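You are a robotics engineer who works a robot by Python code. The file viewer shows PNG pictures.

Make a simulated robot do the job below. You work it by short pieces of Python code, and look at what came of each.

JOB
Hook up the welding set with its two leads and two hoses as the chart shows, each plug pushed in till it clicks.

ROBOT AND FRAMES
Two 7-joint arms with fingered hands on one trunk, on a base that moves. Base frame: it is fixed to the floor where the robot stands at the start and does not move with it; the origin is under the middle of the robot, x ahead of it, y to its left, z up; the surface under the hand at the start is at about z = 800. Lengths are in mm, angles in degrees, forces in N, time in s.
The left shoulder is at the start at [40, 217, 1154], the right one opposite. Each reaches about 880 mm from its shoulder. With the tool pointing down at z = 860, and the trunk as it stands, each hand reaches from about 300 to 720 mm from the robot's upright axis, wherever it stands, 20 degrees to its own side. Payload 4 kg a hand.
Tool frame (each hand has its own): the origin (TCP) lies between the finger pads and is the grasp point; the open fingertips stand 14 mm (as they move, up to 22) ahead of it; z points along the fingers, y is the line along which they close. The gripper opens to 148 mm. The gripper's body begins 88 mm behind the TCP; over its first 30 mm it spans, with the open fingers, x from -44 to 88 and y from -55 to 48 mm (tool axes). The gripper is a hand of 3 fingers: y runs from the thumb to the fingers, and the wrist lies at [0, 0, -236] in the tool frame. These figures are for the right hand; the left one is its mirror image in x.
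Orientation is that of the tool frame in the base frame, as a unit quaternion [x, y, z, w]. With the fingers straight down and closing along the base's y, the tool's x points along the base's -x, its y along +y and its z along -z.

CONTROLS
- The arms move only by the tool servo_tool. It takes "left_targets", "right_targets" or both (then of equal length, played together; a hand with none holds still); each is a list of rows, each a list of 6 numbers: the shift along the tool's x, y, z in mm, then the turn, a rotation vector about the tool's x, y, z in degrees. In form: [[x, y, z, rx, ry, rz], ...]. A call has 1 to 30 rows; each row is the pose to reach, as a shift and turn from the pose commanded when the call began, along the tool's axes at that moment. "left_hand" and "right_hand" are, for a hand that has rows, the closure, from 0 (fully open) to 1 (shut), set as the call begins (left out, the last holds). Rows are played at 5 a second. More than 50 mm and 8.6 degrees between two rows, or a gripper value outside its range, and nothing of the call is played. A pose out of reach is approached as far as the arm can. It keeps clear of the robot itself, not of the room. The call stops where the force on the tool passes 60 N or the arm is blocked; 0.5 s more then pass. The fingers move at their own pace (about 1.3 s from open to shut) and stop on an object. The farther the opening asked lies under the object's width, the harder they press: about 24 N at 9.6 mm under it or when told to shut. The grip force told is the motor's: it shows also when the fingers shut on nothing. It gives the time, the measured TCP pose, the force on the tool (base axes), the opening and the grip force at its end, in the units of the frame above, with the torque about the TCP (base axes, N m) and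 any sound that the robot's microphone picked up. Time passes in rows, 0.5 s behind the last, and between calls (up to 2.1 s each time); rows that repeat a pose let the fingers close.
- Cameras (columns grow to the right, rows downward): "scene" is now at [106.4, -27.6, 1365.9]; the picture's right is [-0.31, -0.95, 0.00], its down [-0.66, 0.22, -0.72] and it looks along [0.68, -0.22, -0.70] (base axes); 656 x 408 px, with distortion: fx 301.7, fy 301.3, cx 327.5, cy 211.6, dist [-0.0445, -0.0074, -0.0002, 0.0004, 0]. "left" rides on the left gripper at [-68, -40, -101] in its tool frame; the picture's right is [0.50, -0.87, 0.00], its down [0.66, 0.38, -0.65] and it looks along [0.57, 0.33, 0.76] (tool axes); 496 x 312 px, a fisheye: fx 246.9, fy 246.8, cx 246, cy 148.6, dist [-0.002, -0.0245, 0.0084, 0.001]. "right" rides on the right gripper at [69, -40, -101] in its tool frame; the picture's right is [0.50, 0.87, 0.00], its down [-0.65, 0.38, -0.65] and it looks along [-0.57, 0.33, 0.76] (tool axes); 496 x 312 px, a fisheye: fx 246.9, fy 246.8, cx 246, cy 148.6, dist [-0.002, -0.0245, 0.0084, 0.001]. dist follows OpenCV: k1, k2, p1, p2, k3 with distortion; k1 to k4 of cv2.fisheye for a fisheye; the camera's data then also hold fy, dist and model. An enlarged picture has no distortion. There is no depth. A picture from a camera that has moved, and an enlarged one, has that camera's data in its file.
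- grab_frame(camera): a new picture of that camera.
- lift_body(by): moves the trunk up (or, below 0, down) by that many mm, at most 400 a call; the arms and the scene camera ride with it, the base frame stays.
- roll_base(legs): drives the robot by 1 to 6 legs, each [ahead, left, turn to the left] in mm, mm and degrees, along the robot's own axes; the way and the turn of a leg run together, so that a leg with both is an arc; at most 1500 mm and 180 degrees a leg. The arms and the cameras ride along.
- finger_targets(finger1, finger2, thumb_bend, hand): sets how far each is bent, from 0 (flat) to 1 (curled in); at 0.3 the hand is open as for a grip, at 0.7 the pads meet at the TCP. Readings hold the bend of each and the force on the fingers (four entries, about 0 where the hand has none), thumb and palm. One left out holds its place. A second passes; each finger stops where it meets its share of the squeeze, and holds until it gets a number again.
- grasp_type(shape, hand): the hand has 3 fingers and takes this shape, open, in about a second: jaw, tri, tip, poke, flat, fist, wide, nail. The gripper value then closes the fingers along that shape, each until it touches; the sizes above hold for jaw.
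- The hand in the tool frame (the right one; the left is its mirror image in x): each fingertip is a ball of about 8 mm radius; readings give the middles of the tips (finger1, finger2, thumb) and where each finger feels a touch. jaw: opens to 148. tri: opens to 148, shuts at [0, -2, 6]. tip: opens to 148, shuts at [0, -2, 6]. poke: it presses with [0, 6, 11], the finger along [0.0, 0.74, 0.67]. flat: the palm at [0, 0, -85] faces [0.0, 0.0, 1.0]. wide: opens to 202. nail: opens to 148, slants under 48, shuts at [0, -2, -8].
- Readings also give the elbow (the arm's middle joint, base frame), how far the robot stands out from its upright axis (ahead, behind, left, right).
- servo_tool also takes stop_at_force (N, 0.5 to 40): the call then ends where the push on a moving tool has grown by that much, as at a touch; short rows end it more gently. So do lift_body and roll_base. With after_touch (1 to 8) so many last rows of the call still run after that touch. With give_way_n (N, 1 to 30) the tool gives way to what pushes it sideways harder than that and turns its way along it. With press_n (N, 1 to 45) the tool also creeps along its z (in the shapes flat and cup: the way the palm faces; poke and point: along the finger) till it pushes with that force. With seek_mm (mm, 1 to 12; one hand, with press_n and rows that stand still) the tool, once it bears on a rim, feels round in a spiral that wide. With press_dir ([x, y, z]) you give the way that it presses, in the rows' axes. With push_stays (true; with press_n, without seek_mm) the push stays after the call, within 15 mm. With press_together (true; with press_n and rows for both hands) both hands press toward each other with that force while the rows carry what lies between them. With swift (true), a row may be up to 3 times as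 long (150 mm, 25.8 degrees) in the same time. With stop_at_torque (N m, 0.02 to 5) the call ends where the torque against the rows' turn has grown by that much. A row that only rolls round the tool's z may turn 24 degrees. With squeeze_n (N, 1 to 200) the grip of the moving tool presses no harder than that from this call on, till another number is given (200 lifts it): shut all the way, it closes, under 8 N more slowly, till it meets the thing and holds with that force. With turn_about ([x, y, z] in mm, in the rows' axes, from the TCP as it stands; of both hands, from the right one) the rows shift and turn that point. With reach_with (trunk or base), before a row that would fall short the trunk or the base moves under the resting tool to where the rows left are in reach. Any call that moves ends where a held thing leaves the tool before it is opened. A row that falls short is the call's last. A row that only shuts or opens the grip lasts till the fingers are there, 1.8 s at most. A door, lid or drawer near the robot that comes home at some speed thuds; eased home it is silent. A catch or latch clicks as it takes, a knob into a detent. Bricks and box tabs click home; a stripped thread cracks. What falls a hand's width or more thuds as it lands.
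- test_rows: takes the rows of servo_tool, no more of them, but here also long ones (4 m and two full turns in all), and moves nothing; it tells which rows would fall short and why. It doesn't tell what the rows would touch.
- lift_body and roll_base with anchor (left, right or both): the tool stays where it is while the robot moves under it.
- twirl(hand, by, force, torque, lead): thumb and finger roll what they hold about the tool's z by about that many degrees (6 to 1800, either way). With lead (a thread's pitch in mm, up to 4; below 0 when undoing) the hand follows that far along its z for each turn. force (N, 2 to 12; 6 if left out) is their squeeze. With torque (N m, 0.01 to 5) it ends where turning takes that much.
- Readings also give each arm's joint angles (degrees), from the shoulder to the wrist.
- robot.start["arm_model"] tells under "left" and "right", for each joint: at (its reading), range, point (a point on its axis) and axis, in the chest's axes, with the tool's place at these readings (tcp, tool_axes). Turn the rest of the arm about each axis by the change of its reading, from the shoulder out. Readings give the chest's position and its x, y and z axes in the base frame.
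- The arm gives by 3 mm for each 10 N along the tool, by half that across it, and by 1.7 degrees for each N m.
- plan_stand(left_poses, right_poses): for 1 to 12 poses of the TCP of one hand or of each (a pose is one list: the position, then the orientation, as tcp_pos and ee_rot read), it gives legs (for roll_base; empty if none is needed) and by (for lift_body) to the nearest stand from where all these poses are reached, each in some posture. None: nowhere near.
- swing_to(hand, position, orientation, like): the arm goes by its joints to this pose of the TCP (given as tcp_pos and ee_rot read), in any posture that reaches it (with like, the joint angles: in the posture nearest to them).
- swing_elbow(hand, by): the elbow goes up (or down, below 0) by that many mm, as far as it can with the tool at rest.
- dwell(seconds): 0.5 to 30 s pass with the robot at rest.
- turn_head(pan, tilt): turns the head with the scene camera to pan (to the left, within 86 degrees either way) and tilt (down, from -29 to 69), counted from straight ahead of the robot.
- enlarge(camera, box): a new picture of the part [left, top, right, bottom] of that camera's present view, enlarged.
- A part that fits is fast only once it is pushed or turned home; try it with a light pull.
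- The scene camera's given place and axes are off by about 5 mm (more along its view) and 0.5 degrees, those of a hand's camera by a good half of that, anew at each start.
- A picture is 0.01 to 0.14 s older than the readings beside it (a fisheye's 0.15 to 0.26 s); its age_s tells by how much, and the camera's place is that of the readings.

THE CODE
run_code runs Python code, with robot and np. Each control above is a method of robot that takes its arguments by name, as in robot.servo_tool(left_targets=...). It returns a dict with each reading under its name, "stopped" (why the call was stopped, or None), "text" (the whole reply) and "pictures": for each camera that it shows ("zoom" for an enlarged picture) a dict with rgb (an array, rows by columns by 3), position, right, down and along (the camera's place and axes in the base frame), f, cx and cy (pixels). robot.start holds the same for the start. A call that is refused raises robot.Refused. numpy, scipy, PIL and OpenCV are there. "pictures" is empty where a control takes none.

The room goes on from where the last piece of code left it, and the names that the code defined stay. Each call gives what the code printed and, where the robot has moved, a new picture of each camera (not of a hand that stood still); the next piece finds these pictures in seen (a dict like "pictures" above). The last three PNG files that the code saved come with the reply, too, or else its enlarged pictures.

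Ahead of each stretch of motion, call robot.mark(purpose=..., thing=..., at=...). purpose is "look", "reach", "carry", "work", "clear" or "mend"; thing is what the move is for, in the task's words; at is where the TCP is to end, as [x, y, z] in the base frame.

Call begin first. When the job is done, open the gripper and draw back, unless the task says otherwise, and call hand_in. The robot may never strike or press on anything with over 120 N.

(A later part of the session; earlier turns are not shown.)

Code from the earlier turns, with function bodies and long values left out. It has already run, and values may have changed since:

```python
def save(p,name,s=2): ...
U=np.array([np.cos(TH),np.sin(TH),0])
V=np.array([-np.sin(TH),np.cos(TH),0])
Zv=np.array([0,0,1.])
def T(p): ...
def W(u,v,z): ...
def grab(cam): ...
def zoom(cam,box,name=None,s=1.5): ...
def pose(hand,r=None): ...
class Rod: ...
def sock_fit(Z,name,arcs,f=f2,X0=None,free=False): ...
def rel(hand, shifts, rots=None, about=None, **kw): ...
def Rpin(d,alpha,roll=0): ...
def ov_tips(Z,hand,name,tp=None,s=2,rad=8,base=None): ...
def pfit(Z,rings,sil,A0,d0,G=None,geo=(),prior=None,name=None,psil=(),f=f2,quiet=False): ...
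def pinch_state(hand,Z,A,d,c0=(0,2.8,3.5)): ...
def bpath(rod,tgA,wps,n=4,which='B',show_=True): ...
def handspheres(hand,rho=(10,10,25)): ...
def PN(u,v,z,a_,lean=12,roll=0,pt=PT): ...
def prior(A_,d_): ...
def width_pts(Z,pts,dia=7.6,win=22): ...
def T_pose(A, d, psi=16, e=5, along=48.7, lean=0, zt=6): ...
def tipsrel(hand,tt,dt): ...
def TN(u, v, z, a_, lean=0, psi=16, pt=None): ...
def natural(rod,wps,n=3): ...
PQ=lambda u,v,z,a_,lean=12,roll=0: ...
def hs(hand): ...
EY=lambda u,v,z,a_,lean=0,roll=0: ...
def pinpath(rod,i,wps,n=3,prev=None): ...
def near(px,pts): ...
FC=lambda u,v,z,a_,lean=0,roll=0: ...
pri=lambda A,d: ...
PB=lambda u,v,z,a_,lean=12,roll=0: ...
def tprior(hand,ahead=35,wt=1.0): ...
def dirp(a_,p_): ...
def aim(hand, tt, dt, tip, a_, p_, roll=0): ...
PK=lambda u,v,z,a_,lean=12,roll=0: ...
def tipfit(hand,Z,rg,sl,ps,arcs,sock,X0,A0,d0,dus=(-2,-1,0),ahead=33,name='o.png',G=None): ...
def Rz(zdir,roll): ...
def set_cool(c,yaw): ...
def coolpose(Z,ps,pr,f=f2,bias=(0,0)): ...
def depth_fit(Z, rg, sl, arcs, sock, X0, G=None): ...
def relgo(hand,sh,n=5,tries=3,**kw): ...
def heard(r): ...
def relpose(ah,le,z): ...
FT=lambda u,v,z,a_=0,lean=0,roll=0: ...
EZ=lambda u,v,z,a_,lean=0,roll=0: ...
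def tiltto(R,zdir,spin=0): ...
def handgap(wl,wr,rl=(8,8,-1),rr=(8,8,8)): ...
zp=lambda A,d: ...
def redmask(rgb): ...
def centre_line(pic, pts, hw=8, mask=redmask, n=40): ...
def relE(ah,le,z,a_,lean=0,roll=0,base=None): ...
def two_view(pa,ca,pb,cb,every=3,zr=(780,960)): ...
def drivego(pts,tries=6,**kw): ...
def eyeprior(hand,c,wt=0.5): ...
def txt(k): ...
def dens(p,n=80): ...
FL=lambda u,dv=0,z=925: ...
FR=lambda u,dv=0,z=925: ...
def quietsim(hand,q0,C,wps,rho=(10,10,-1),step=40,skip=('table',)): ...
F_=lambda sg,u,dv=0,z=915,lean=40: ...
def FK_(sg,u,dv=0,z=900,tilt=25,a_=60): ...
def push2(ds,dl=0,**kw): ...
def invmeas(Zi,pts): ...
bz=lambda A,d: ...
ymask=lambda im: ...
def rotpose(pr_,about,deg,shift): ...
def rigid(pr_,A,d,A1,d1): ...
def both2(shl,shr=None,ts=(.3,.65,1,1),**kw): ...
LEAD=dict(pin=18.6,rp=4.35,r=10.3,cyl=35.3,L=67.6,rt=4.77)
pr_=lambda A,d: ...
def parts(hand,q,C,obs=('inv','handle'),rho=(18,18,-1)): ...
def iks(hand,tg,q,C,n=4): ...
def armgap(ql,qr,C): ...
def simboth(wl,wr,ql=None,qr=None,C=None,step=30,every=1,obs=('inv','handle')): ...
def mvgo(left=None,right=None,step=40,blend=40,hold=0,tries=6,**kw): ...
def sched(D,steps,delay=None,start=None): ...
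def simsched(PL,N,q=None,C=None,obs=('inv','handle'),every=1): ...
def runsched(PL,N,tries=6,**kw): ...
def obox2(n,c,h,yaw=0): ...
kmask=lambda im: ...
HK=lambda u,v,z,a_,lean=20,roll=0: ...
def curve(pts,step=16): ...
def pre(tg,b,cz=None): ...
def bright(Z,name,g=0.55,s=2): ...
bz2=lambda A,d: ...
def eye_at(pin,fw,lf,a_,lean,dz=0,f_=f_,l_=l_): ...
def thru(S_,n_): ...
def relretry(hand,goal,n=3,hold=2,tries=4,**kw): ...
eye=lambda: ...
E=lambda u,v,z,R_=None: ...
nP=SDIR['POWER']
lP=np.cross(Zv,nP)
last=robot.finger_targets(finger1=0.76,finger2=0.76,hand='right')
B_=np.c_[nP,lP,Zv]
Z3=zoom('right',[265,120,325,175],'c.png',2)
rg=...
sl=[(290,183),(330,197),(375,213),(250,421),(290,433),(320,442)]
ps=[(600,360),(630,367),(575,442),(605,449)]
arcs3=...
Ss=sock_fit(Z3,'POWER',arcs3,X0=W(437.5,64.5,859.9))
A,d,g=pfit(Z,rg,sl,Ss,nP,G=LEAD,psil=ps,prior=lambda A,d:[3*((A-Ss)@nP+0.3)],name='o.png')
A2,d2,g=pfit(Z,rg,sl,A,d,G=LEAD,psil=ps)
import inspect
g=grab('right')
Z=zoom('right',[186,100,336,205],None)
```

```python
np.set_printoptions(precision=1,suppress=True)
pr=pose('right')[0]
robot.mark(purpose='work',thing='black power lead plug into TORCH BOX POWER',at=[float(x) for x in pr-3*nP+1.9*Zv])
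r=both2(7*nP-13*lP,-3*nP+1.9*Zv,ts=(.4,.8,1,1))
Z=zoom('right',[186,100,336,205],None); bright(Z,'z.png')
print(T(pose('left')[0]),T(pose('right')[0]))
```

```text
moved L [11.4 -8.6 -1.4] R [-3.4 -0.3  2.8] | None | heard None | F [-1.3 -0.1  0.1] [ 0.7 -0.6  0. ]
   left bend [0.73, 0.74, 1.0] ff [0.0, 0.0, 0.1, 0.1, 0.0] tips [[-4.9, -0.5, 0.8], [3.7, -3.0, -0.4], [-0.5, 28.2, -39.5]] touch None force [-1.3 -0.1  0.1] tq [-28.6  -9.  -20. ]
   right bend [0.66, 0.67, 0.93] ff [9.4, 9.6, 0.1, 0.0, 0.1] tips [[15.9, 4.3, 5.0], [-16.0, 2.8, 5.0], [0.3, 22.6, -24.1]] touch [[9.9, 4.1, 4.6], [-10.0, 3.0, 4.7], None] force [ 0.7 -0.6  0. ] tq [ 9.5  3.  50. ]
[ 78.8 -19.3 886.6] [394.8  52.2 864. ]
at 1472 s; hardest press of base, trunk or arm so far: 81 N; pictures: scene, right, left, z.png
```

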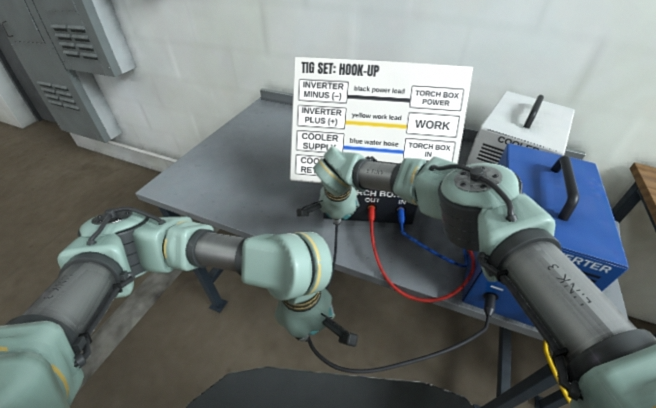

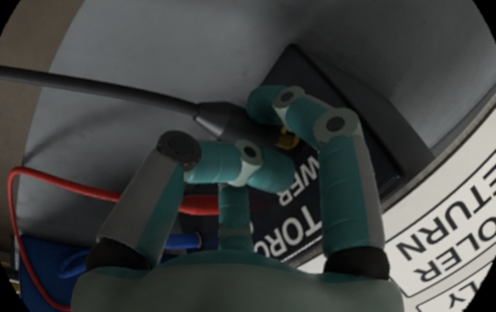

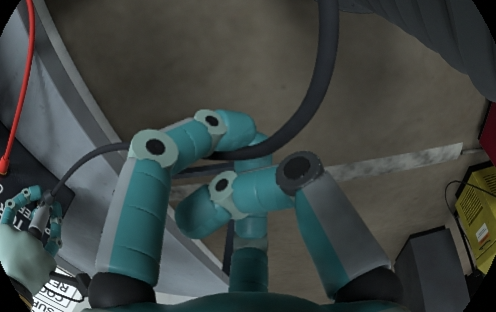

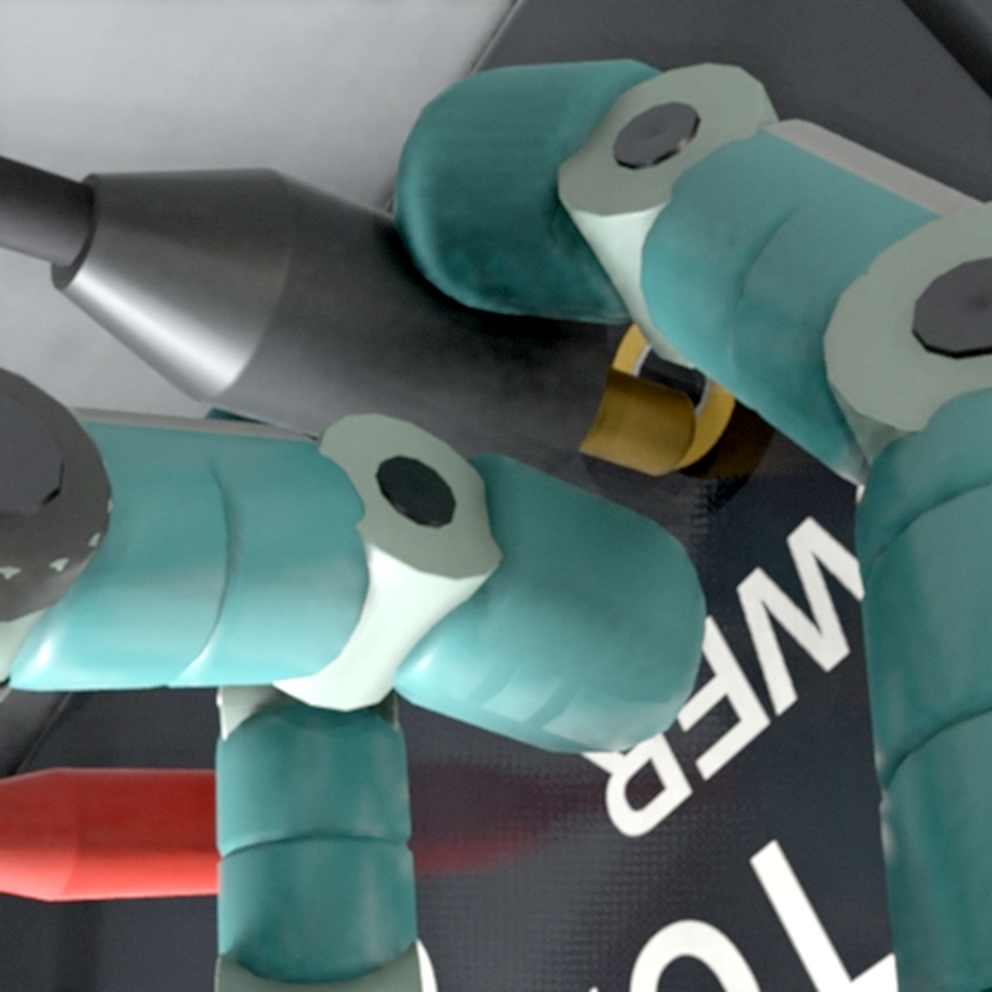

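```python
rg={'tail':[(95,200),(94,225),(88,250),(78,275)],'cone':[(288,205),(290,250),(277,305),(256,355),(232,388)],'face':[(607,378),(599,408),(586,440)],'tip':[(691,408),(695,430),(686,455)]}
sl=[(330,195),(375,220),(255,412),(305,434)]
ps=[(640,378),(668,388),(605,459),(640,470)]
A,d,g=pfit(Z,rg,sl,Ss-3*nP,nP,G=LEAD,psil=ps,name='o.png')
print('tip-socket',B_@(A-Ss)); pinch_state('right',Z,A,d)
Z2=zoom('right',[265,120,325,175],None); bright(Z2,'z2.png')
```

```text
pfit rms 0.26 tip [437.1  62.5 863.6] az 15.3 pitch 6.6 {}
tip-socket [-1.2 -1.6  4.7]
  in hand: tip [-4.6 39.4 16.4] a_rel 15.4 yaw -3.5 ahead 38.9 pivot [-2.2  2.   6. ]
at 1472 s; hardest press of base, trunk or arm so far: 81 N; pictures: o.png, z2.png
```

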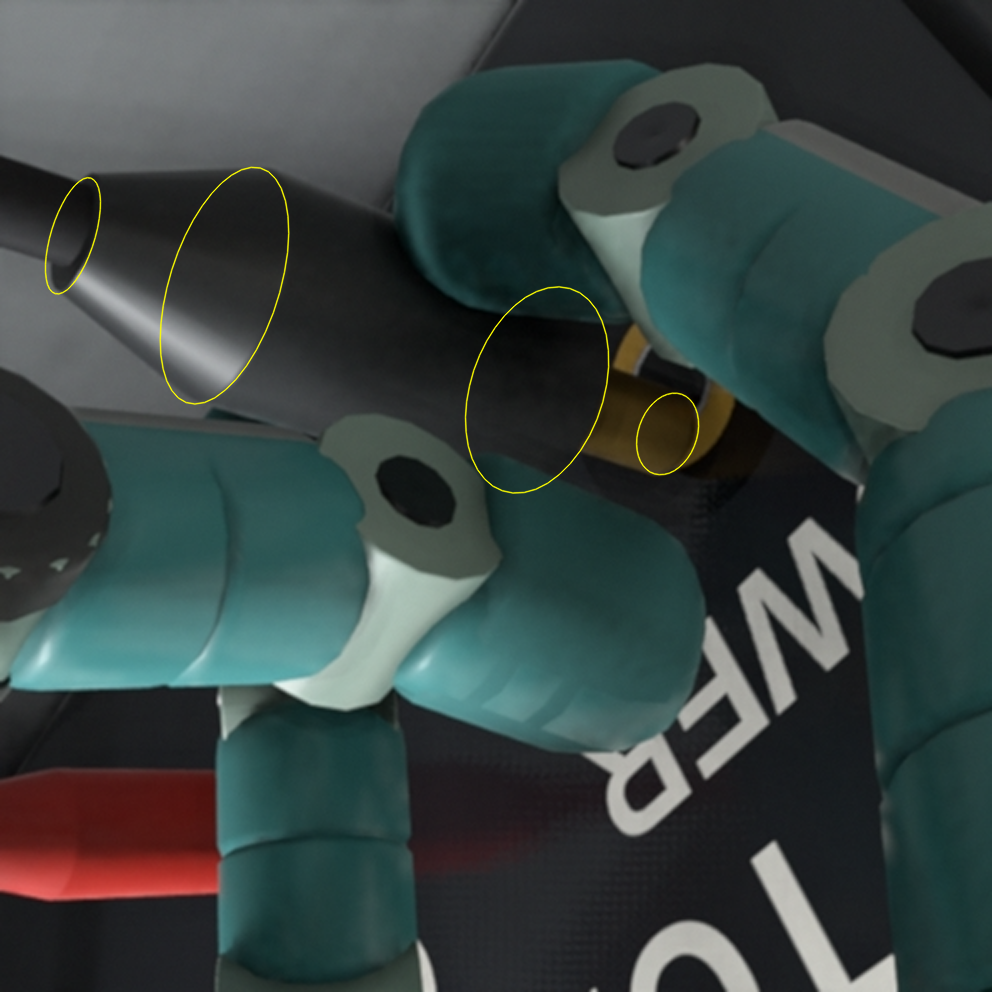

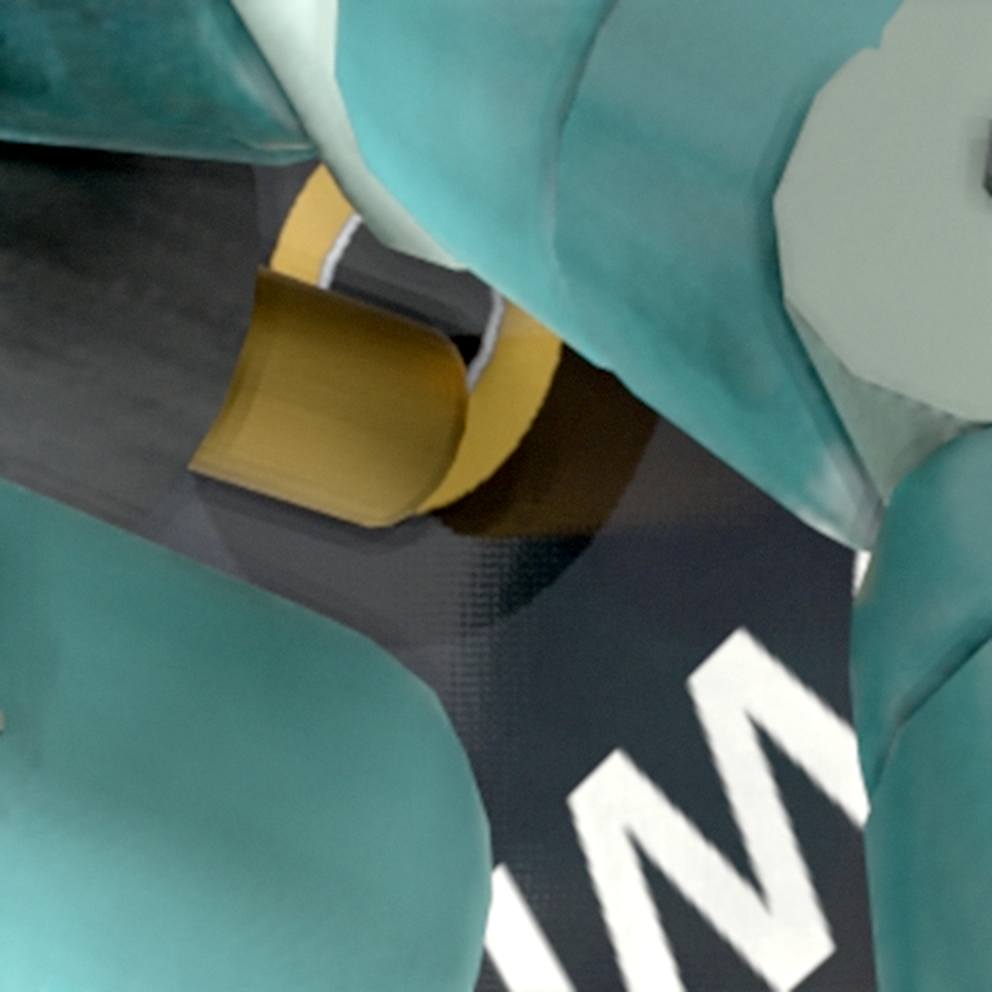

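```python
r=relretry('left',1.5*nP-9*lP+20*Zv,n=3,hold=1)
Z=zoom('right',[186,100,336,205],None); bright(Z,'z.png')
print(T(pose('left')[0]),T(pose('right')[0])); hs('right')
```

```text
moved [  4.9 -10.3  20.6] | None | heard None | F [-1.5 -0.2  0.2]
   left bend [0.73, 0.74, 1.0] ff [0.1, 0.0, 0.1, 0.0, 0.0] tips [[-4.9, -0.5, 0.8], [3.7, -3.0, -0.4], [-0.5, 28.2, -39.5]] touch None force [-1.5 -0.2  0.2] tq [ 24.6 -44.7   0. ]
[ 83.7 -29.6 907.2] [394.7  52.3 863.9]
   right bend [0.66, 0.67, 0.93] ff [9.4, 9.5, 0.0, 0.0, 0.0] tips [[15.9, 4.3, 5.0], [-16.0, 2.8, 5.0], [0.3, 22.6, -24.1]] touch [[9.8, 4.6, 4.6], [-9.8, 4.0, 5.2], None] force [ 0.5 -0.2 -0.6] tq [ 12.  -38.1  40. ]
at 1474 s; hardest press of base, trunk or arm so far: 81 N; pictures: scene, left, z.png
```

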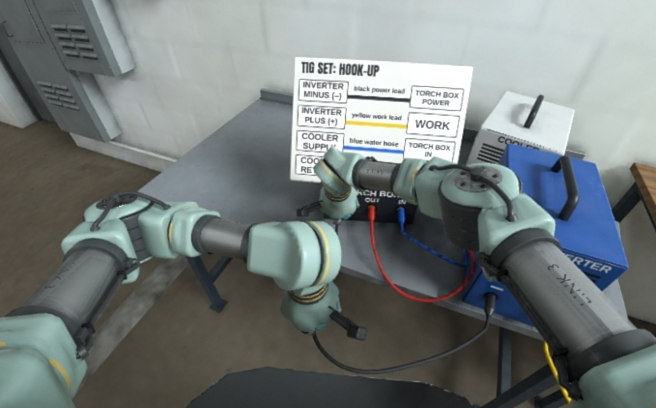

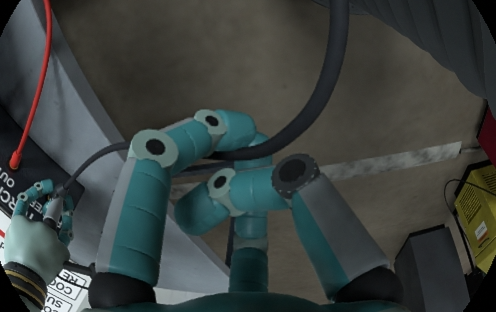

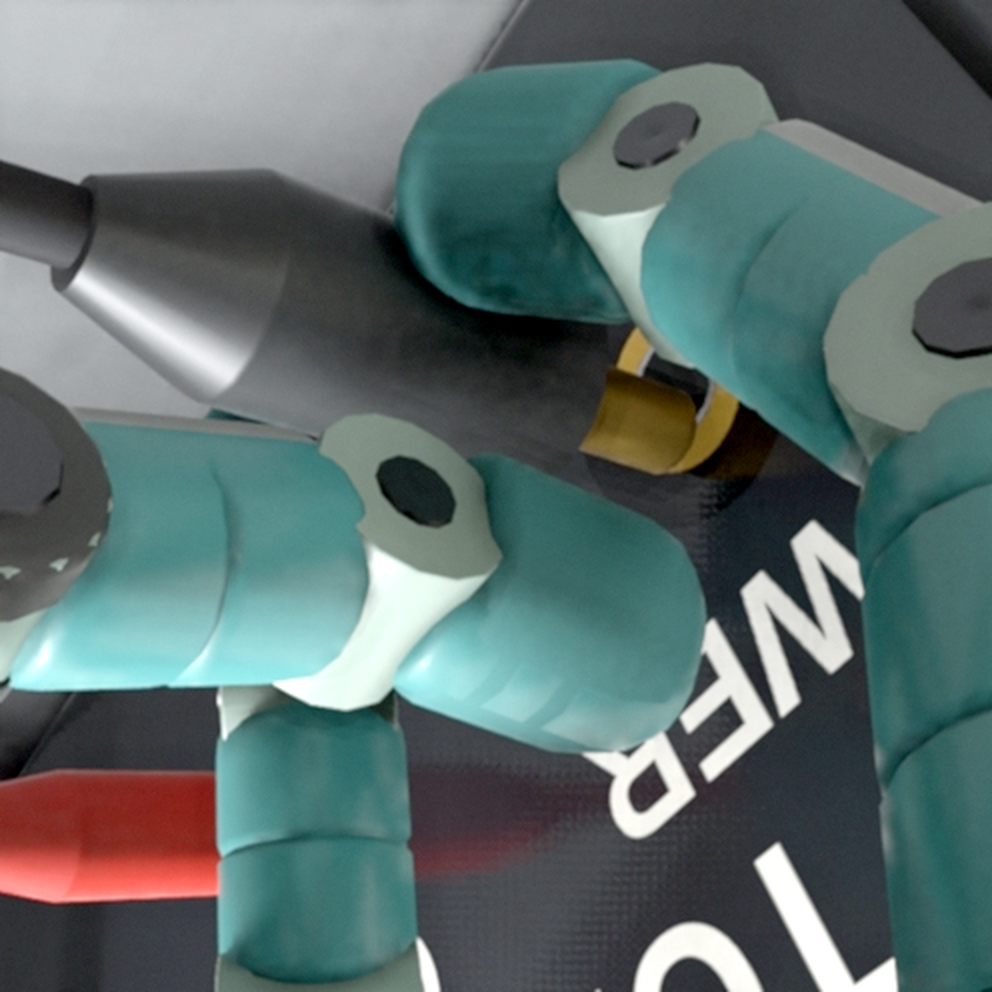

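```python
rg={'tail':[(94,201),(93,226),(87,251),(77,276)],'cone':[(287,205),(289,250),(276,305),(256,355),(232,388)],'face':[(607,378),(599,408),(586,440)],'tip':[(691,408),(695,430),(686,455)]}
A,d,g=pfit(Z,rg,sl,A,d,G=LEAD,psil=ps)
print('tip-socket',B_@(A-Ss))
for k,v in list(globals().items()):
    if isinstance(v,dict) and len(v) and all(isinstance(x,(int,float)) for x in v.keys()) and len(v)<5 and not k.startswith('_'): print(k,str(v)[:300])
Z2=zoom('right',[265,120,325,175],None); bright(Z2,'z2.png'); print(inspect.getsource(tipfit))
```

```text
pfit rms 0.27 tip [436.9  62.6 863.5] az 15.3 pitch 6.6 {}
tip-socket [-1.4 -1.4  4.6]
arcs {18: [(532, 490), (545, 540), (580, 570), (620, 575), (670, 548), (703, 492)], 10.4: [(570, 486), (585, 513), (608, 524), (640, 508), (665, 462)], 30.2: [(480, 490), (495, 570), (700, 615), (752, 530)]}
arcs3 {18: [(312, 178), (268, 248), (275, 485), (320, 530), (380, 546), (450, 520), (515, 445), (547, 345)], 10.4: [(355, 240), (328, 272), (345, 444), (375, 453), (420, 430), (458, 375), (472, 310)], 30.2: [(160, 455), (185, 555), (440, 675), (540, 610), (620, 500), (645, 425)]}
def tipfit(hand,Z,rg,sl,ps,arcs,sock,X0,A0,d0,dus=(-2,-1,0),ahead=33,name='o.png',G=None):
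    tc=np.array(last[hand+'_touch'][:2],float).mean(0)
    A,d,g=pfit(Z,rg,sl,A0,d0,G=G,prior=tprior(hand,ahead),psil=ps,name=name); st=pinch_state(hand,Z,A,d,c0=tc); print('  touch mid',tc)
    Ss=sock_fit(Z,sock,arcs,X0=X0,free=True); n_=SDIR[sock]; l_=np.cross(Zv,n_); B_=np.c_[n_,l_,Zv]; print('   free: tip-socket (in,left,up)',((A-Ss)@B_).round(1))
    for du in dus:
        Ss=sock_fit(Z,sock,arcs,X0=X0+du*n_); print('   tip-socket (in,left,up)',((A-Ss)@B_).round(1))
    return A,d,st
at 1474 s; hardest press of base, trunk or arm so far: 81 N; pictures: z2.png
```

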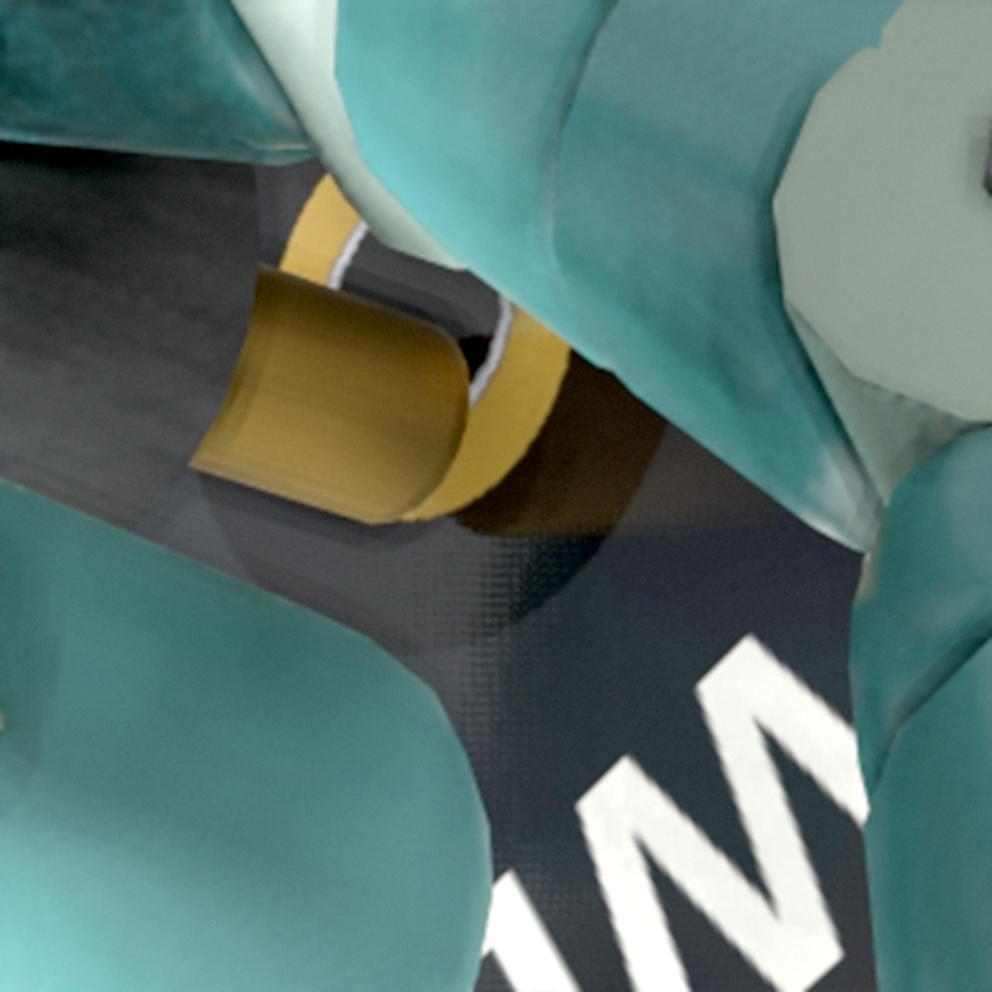

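```python
arcs={18:[(325,178),(300,215),(281,262),(420,520),(475,501),(530,445),(560,385),(569,350)],10.4:[(365,226),(345,255),(334,285),(476,396),(498,350),(506,310)],30.2:[(200,500),(240,570),(540,605),(605,540),(640,480),(664,425)]}
Sf=sock_fit(Z2,'POWER',arcs,X0=Ss,free=True); print('free',B_@(A-Sf))
S2=sock_fit(Z2,'POWER',arcs,X0=Ss); print('fixed',B_@(A-S2), B_)
```

```text
socket [438.2  65.5 858.6] rms 0.10
free [-2.  -2.4  4.8]
socket [437.4  65.7 859.1] rms 0.11
fixed [-1.4 -2.8  4.4] [[ 1. -0.  0.]
 [ 0.  1.  0.]
 [ 0.  0.  1.]]
at 1474 s; hardest press of base, trunk or arm so far: 81 N; pictures: none, as the robot has not moved
```

```python
Ss=(Sf+S2)/2
sh=2.6*lP-4.6*Zv-0.3*nP; rv=3.5*lP+2.5*Zv
r=rel('right',[sh*t for t in (.4,.8,1,1)],[rv*t for t in (.4,.8,1,1)],about=A)
Z=zoom('right',[186,100,336,205],None); bright(Z,'z.png')
Z2=zoom('right',[265,120,325,175],None); bright(Z2,'z2.png')
print(T(pose('right')[0]),last['right_joint angles'])
```

```text
moved [ 0.  -0.8 -3. ] | None | heard None | F [ 0.6 -0.2 -0.7]
   right bend [0.66, 0.67, 0.94] ff [9.4, 9.7, 0.0, 0.2, 0.0] tips [[15.9, 4.3, 5.0], [-16.0, 2.8, 5.0], [0.3, 22.6, -24.1]] touch [[10.3, 4.4, 4.8], [-9.4, 2.5, 5.0], None] force [ 0.6 -0.2 -0.7] tq [19.1  6.  50. ]
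[394.8  51.5 860.9] [81.9, -5.5, -109.1, 44.2, -117.7, 69.6, -145.0]
at 1475 s; hardest press of base, trunk or arm so far: 81 N; pictures: scene, right, z.png, z2.png
```

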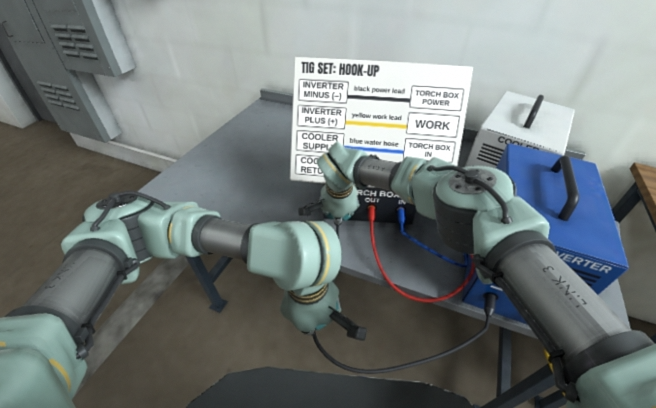

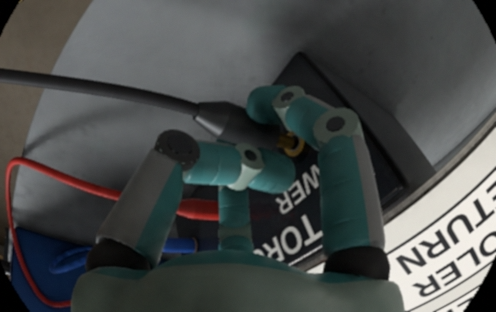

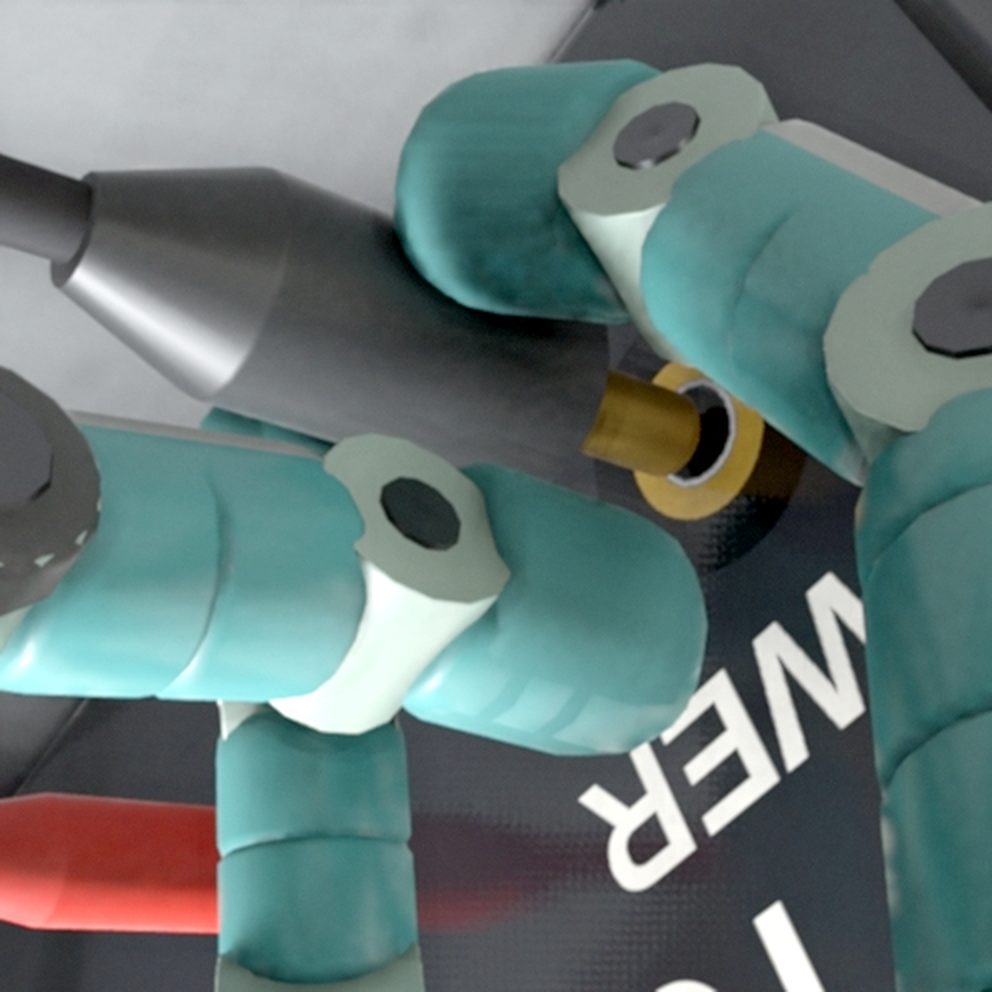

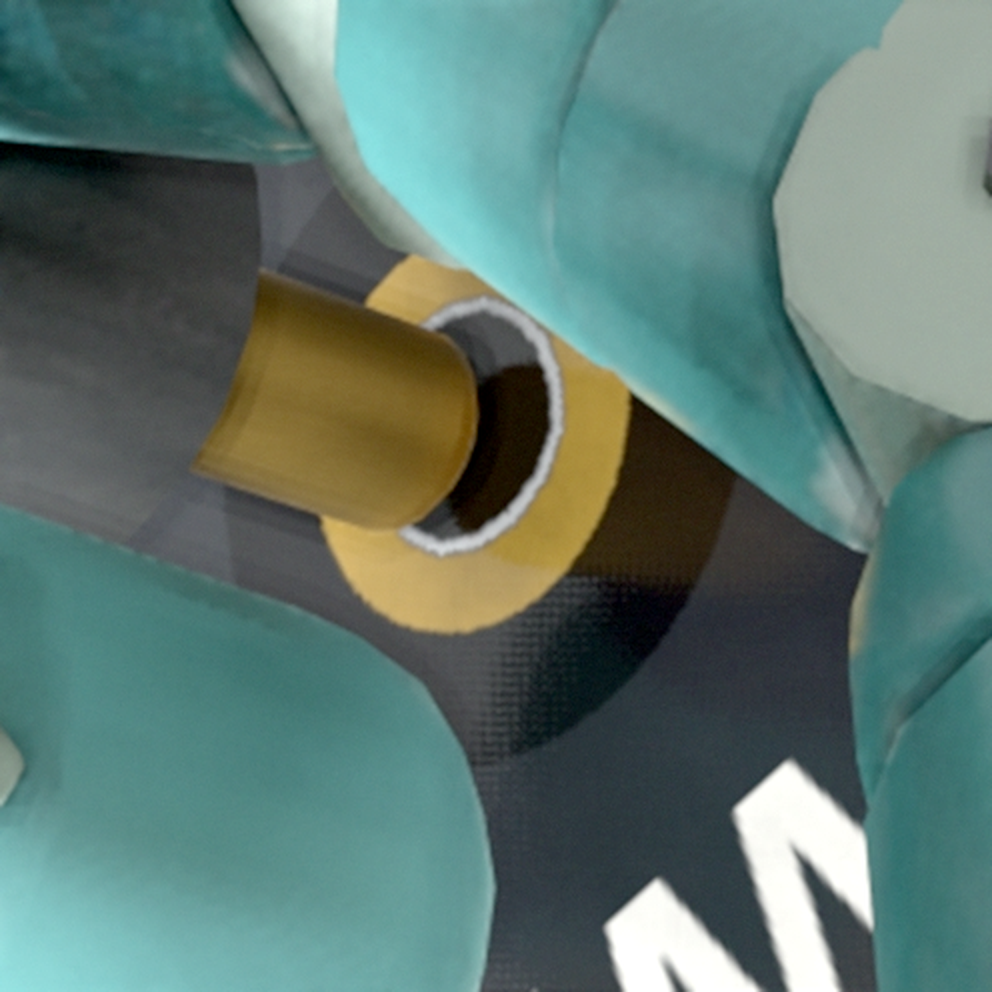

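```python
rg={'tail':[(93,199),(92,224),(86,249),(76,274)],'cone':[(287,203),(288,250),(275,305),(255,355),(231,387)],'face':[(609,345),(608,378),(600,408),(587,442)],'tip':[(694,410),(699,432),(689,458)]}
sl=[(330,193),(375,217),(255,412),(305,434)]
ps=[(640,381),(668,391),(605,460),(640,471)]
A,d,g=pfit(Z,rg,sl,Ss-2*nP,nP,G=LEAD,psil=ps); pinch_state('right',Z,A,d)
arcs={18:[(405,258),(370,297),(324,530),(352,592),(400,625),(460,632),(530,610),(585,545),(618,470),(630,400)],10.4:[(430,325),(483,303),(528,326),(555,385),(549,450),(520,510),(480,540),(440,547),(405,533)],30.2:[(228,520),(235,575),(560,735),(645,660),(705,565),(733,490),(300,235)]}
Sf=sock_fit(Z2,'POWER',arcs,X0=Ss,free=True); print('free',B_@(A-Sf))
S2=sock_fit(Z2,'POWER',arcs,X0=Ss); print('fixed',B_@(A-S2))
```

```text
pfit rms 0.25 tip [435.2  62.  858.2] az 17.9 pitch 3.8 {}
  in hand: tip [-4.3 39.4 15.6] a_rel 14.8 yaw -3.5 ahead 38.7 pivot [-2.   2.1  5.7]
socket [438.3  63.8 857.6] rms 0.18
free [-3.5 -0.9  0.6]
socket [438.4  63.8 857.6] rms 0.18
fixed [-3.6 -0.8  0.7]
at 1475 s; hardest press of base, trunk or arm so far: 81 N; pictures: none, as the robot has not moved
```

```python
Ss=S2
(pl_,Rl),(pr_,Rr)=pose('left'),pose('right')
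path=[(2,.8,-.6),(5.5,.9,-.5),(9,.8,0),(12.5,.6,.7),(16,.5,1.2),(16,.5,1.2)]
robot.mark(purpose='work',thing='black power lead plug into TORCH BOX POWER',at=[float(x) for x in pr_+16*nP])
r=robot.servo_tool(left_targets=[[float(x) for x in Rl.inv().apply(a*nP)]+[0,0,0] for a,b,c in path],right_targets=[[float(x) for x in Rr.inv().apply(a*nP+b*lP+c*Zv)]+[0,0,0] for a,b,c in path],stop_at_force=6); last=r
print('moved',B_@(pose('right')[0]-pr_),B_@(pose('left')[0]-pl_),r['stopped'],r.get('heard')); hs('right'); hs('left')
Z=zoom('right',[186,100,336,205],None); bright(Z,'z.png')
```

```text
moved [10.9  1.8  0.3] [13.7  1.5  0.9] stopped in row 6 (right hand): the force on the tool changed by as much as was asked; the commanded pose now lies on the row's line, as far along as the tool got None
   right bend [0.67, 0.67, 0.92] ff [9.2, 10.1, 0.1, 0.0, 0.0] tips [[15.0, 2.9, 5.7], [-16.0, 0.5, 4.8], [-0.5, 22.7, -24.2]] touch [[10.1, 1.2, 5.0], [-11.2, 0.8, 5.4], None] force [-2.3 -1.7  0.3] tq [ 3.  -9.5  0. ]
   left bend [0.73, 0.74, 1.0] ff [0.1, 0.0, 0.0, 0.0, 0.0] tips [[-5.2, -1.5, 0.3], [3.7, -3.0, -0.4], [0.2, 27.7, -40.0]] touch None force [-1.5 -0.3 -0.1] tq [-16.1 -15.6  10. ]
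at 1477 s; hardest press of base, trunk or arm so far: 81 N; pictures: scene, right, left, z.png
```

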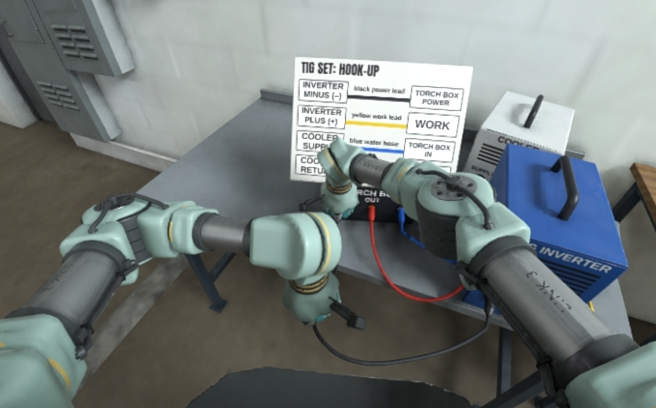

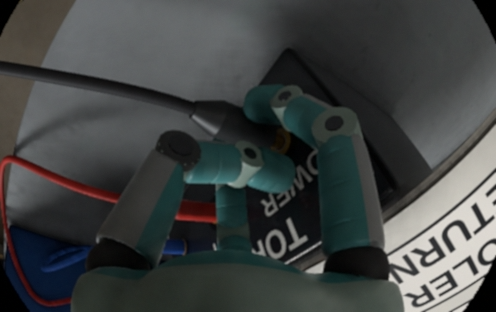

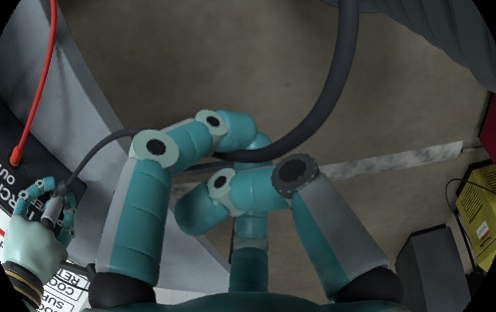

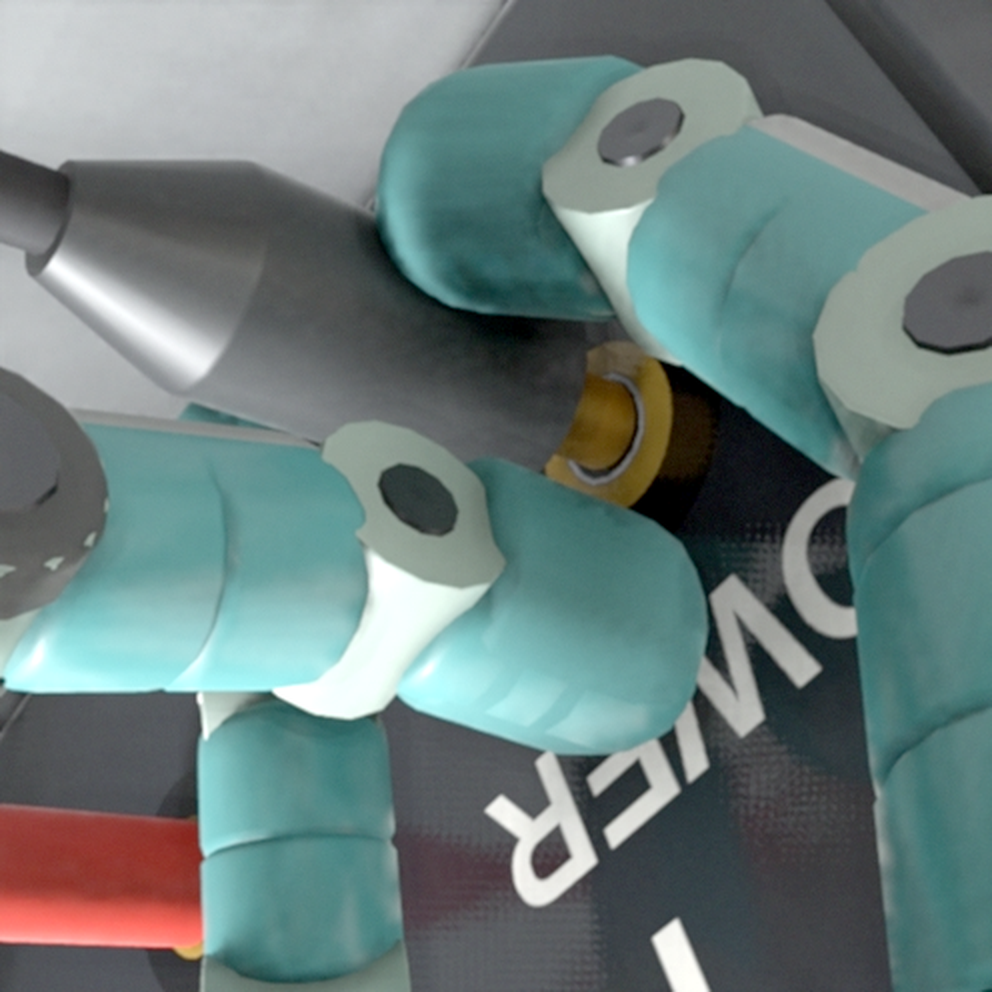

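```python
rg={'tail':[(70,185),(68,210),(61,237),(51,258)],'cone':[(265,195),(266,240),(255,292),(235,342),(208,379)],'face':[(587,340),(585,380),(575,418),(560,448)]}
sl=[(300,182),(360,209),(240,410),(300,435)]
arcs={18:[(615,342),(650,352),(670,390),(668,435),(652,478),(630,503),(548,470)],10.4:[(612,374),(634,389),(641,420),(630,457),(605,478),(583,478),(570,462)]}
Sf=sock_fit(Z,'POWER',arcs,X0=Ss,free=True); S2=sock_fit(Z,'POWER',arcs,X0=Ss)
A,d,g=pfit(Z,rg,sl,Ss+7*nP,nP,G=LEAD); print('free',B_@(A-S2))
A,d,g=pfit(Z,rg,sl,Ss+7*nP,nP,G=LEAD,prior=thru(S2,nP),name='o.png'); print('thru',B_@(A-S2)); pinch_state('right',Z,A,d)
print(last['text'])
```

```text
socket [437.8  64.3 858. ] rms 0.18
socket [438.2  64.2 857.7] rms 0.18
pfit rms 0.22 tip [443.5  66.6 856.8] az 16.5 pitch 1.5 {}
free [ 5.8  0.8 -0.9]
pfit rms 0.26 tip [443.5  65.7 857.9] az 15.2 pitch 2.3 {}
thru [ 5.4 -0.   0.2]
  in hand: tip [-5.4 36.3 14.1] a_rel 15.6 yaw -6.1 ahead 35.4 pivot [-1.6  2.3  4.5]
time_s: 1476.6
left_tcp_pos: [84.6, -52.3, 908.1]
left_ee_rot: [0.714, 0.698, 0.027, 0.031]
left_contact_force: [-1.5, 0.2, -0.1]
left_torque: [-0.02, -0.01, 0.01]
left_grip_width: 34.8
left_grip_force: 0.1
left_shape: fingers
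left_bend: [0.73, 0.74, 1.0]
left_finger forces: [0.1, 0.0, 0.0, 0.0, 0.0, 0.1]
left_fingertips: [[-5.2, -1.5, 0.3], [3.7, -3.0, -0.4], [0.2, 27.7, -40.0]]
left_joint angles: [69.1, 23.8, -84.7, 127.0, 110.3, -123.1, 140.2]
left_elbow: [78.7, 225.2, 1111.2]
right_tcp_pos: [402.9, -68.1, 861.2]
right_ee_rot: [0.674, 0.722, 0.116, 0.106]
right_contact_force: [-2.7, -0.9, 0.3]
right_torque: [0.0, -0.01, 0.0]
right_grip_width: 23.9
right_grip_force: 9.7
right_shape: fingers
right_bend: [0.67, 0.67, 0.92]
right_finger forces: [9.2, 10.1, 0.1, 0.0, 0.0, 0.1]
right_fingertips: [[15.0, 2.9, 5.7], [-16.0, 0.5, 4.8], [-0.5, 22.7, -24.2]]
right_touch: [[10.1, 1.2, 5.0], [-11.2, 0.8, 5.4], -]
right_joint angles: [80.5, -9.1, -107.9, 34.0, -114.6, 70.0, -152.8]
right_elbow: [115.6, -238.9, 1163.0]
left joints allow a turn about the tool's z of: [330.0, -40.0]
right joints allow a turn about the tool's z of: [340.0, -20.0]
trunk travel left (down, up): [-403.0, 103.0]
robot x, y, heading: [-277.7, -120.2, 1.3]
stands out: [707.0, 276.0, 399.0, 279.0]
chest position: [-272.2, -119.5, 1231.7]
chest axes: [[0.9997, 0.0246, -0.0046], [-0.0246, 0.9997, -0.0007], [0.0045, 0.0008, 1.0]]
head pan, tilt: [4.9, 44.9]
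hardest press of base, trunk or arm so far: 81 N
stops so far: 2, the hardest at 74 N
stopped in row 6 (right hand): the force on the tool changed by as much as was asked; the commanded pose now lies on the row's line, as far along as the tool got
at 1477 s; hardest press of base, trunk or arm so far: 81 N; pictures: o.png
```

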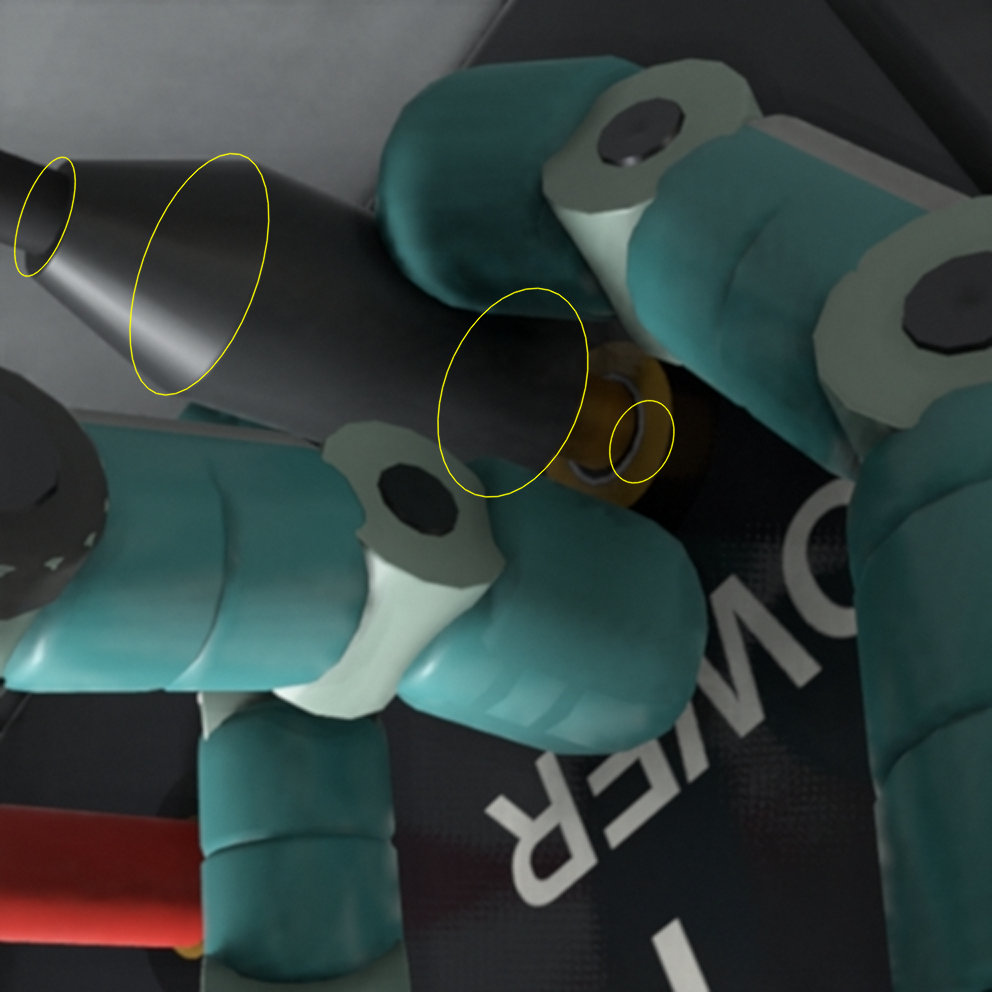

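```python
(pl_,Rl),(pr_,Rr)=pose('left'),pose('right')
path=[(0,-1.5,.5),(2,-2.5,1),(5,-2.6,1.1),(8,-2.5,1.1),(10,-2.4,1.1),(12,-2.4,1.1)]
print(robot.test_rows(right_targets=[[float(x) for x in Rr.inv().apply(a*nP+b*lP+c*Zv)]+[0,0,0] for a,b,c in path])['text'])
P,R=pose('right'); piv=A-d*35.4; print('pivot off axis',B_@(piv-S2))
```

```text
every row is in reach
right fingertips at the last pose, as now bent (base frame): [[419.0, -55.0, 858.0], [418.0, -86.0, 857.0], [430.0, -69.0, 893.0]]
pivot off axis [-29.9   0.5  -1.3]
at 1477 s; hardest press of base, trunk or arm so far: 81 N; pictures: scene
```

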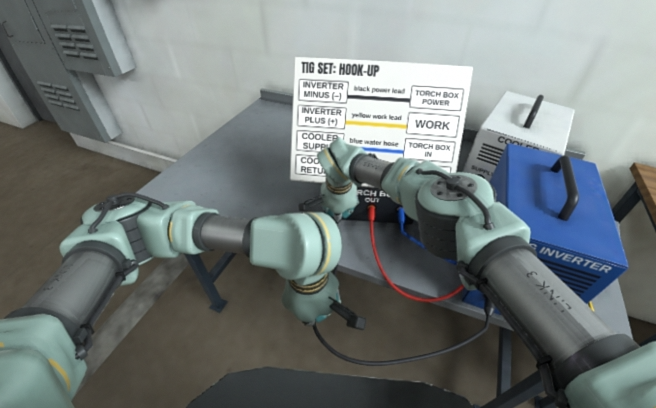

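```python
path=[(0.5,-1.5,.6),(2.5,-2.2,1.1),(5,-2.2,1.2),(8,-2.1,1.2),(11,-2,1.2),(11,-2,1.2)]
r=robot.servo_tool(left_targets=[[float(x) for x in Rl.inv().apply(0.5*a*nP)]+[0,0,0] for a,b,c in path],right_targets=[[float(x) for x in Rr.inv().apply(a*nP+b*lP+c*Zv)]+[0,0,0] for a,b,c in path],stop_at_force=7); last=r
print('moved',(pose('right')[0]-pr_)@B_,(pose('left')[0]-pl_)@B_,r['stopped'],r.get('heard')); hs('right'); hs('left'); print(last['right_joint angles'])
Z=zoom('right',[186,100,336,205],None); bright(Z,'z.png')
```

```text
moved [ 8.8 -0.   0.4] [ 4.8 -0.7 -0.5] stopped in row 6 (right hand): the force on the tool changed by as much as was asked; the commanded pose now lies on the row's line, as far along as the tool got None
   right bend [0.68, 0.68, 0.94] ff [9.7, 10.6, 0.0, 0.0, 0.1] tips [[15.1, 0.2, 4.8], [-15.7, -1.9, 4.3], [0.3, 23.8, -23.6]] touch [[9.6, 0.0, 4.4], [-11.0, -2.3, 4.7], None] force [-4.4 -3.8  1.8] tq [-25.1  13.1  60. ]
   left bend [0.73, 0.74, 1.0] ff [0.0, 0.1, 0.0, 0.1, 0.0] tips [[-5.2, -1.5, 0.3], [3.7, -3.0, -0.4], [-0.2, 28.8, -38.8]] touch None force [-1.6  0.3 -0.1] tq [ 28.1 -22.6 -20. ]
[79.2, -12.8, -106.6, 23.8, -112.1, 70.8, -160.7]
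at 1478 s; hardest press of base, trunk or arm so far: 81 N; pictures: scene, right, left, z.png
```

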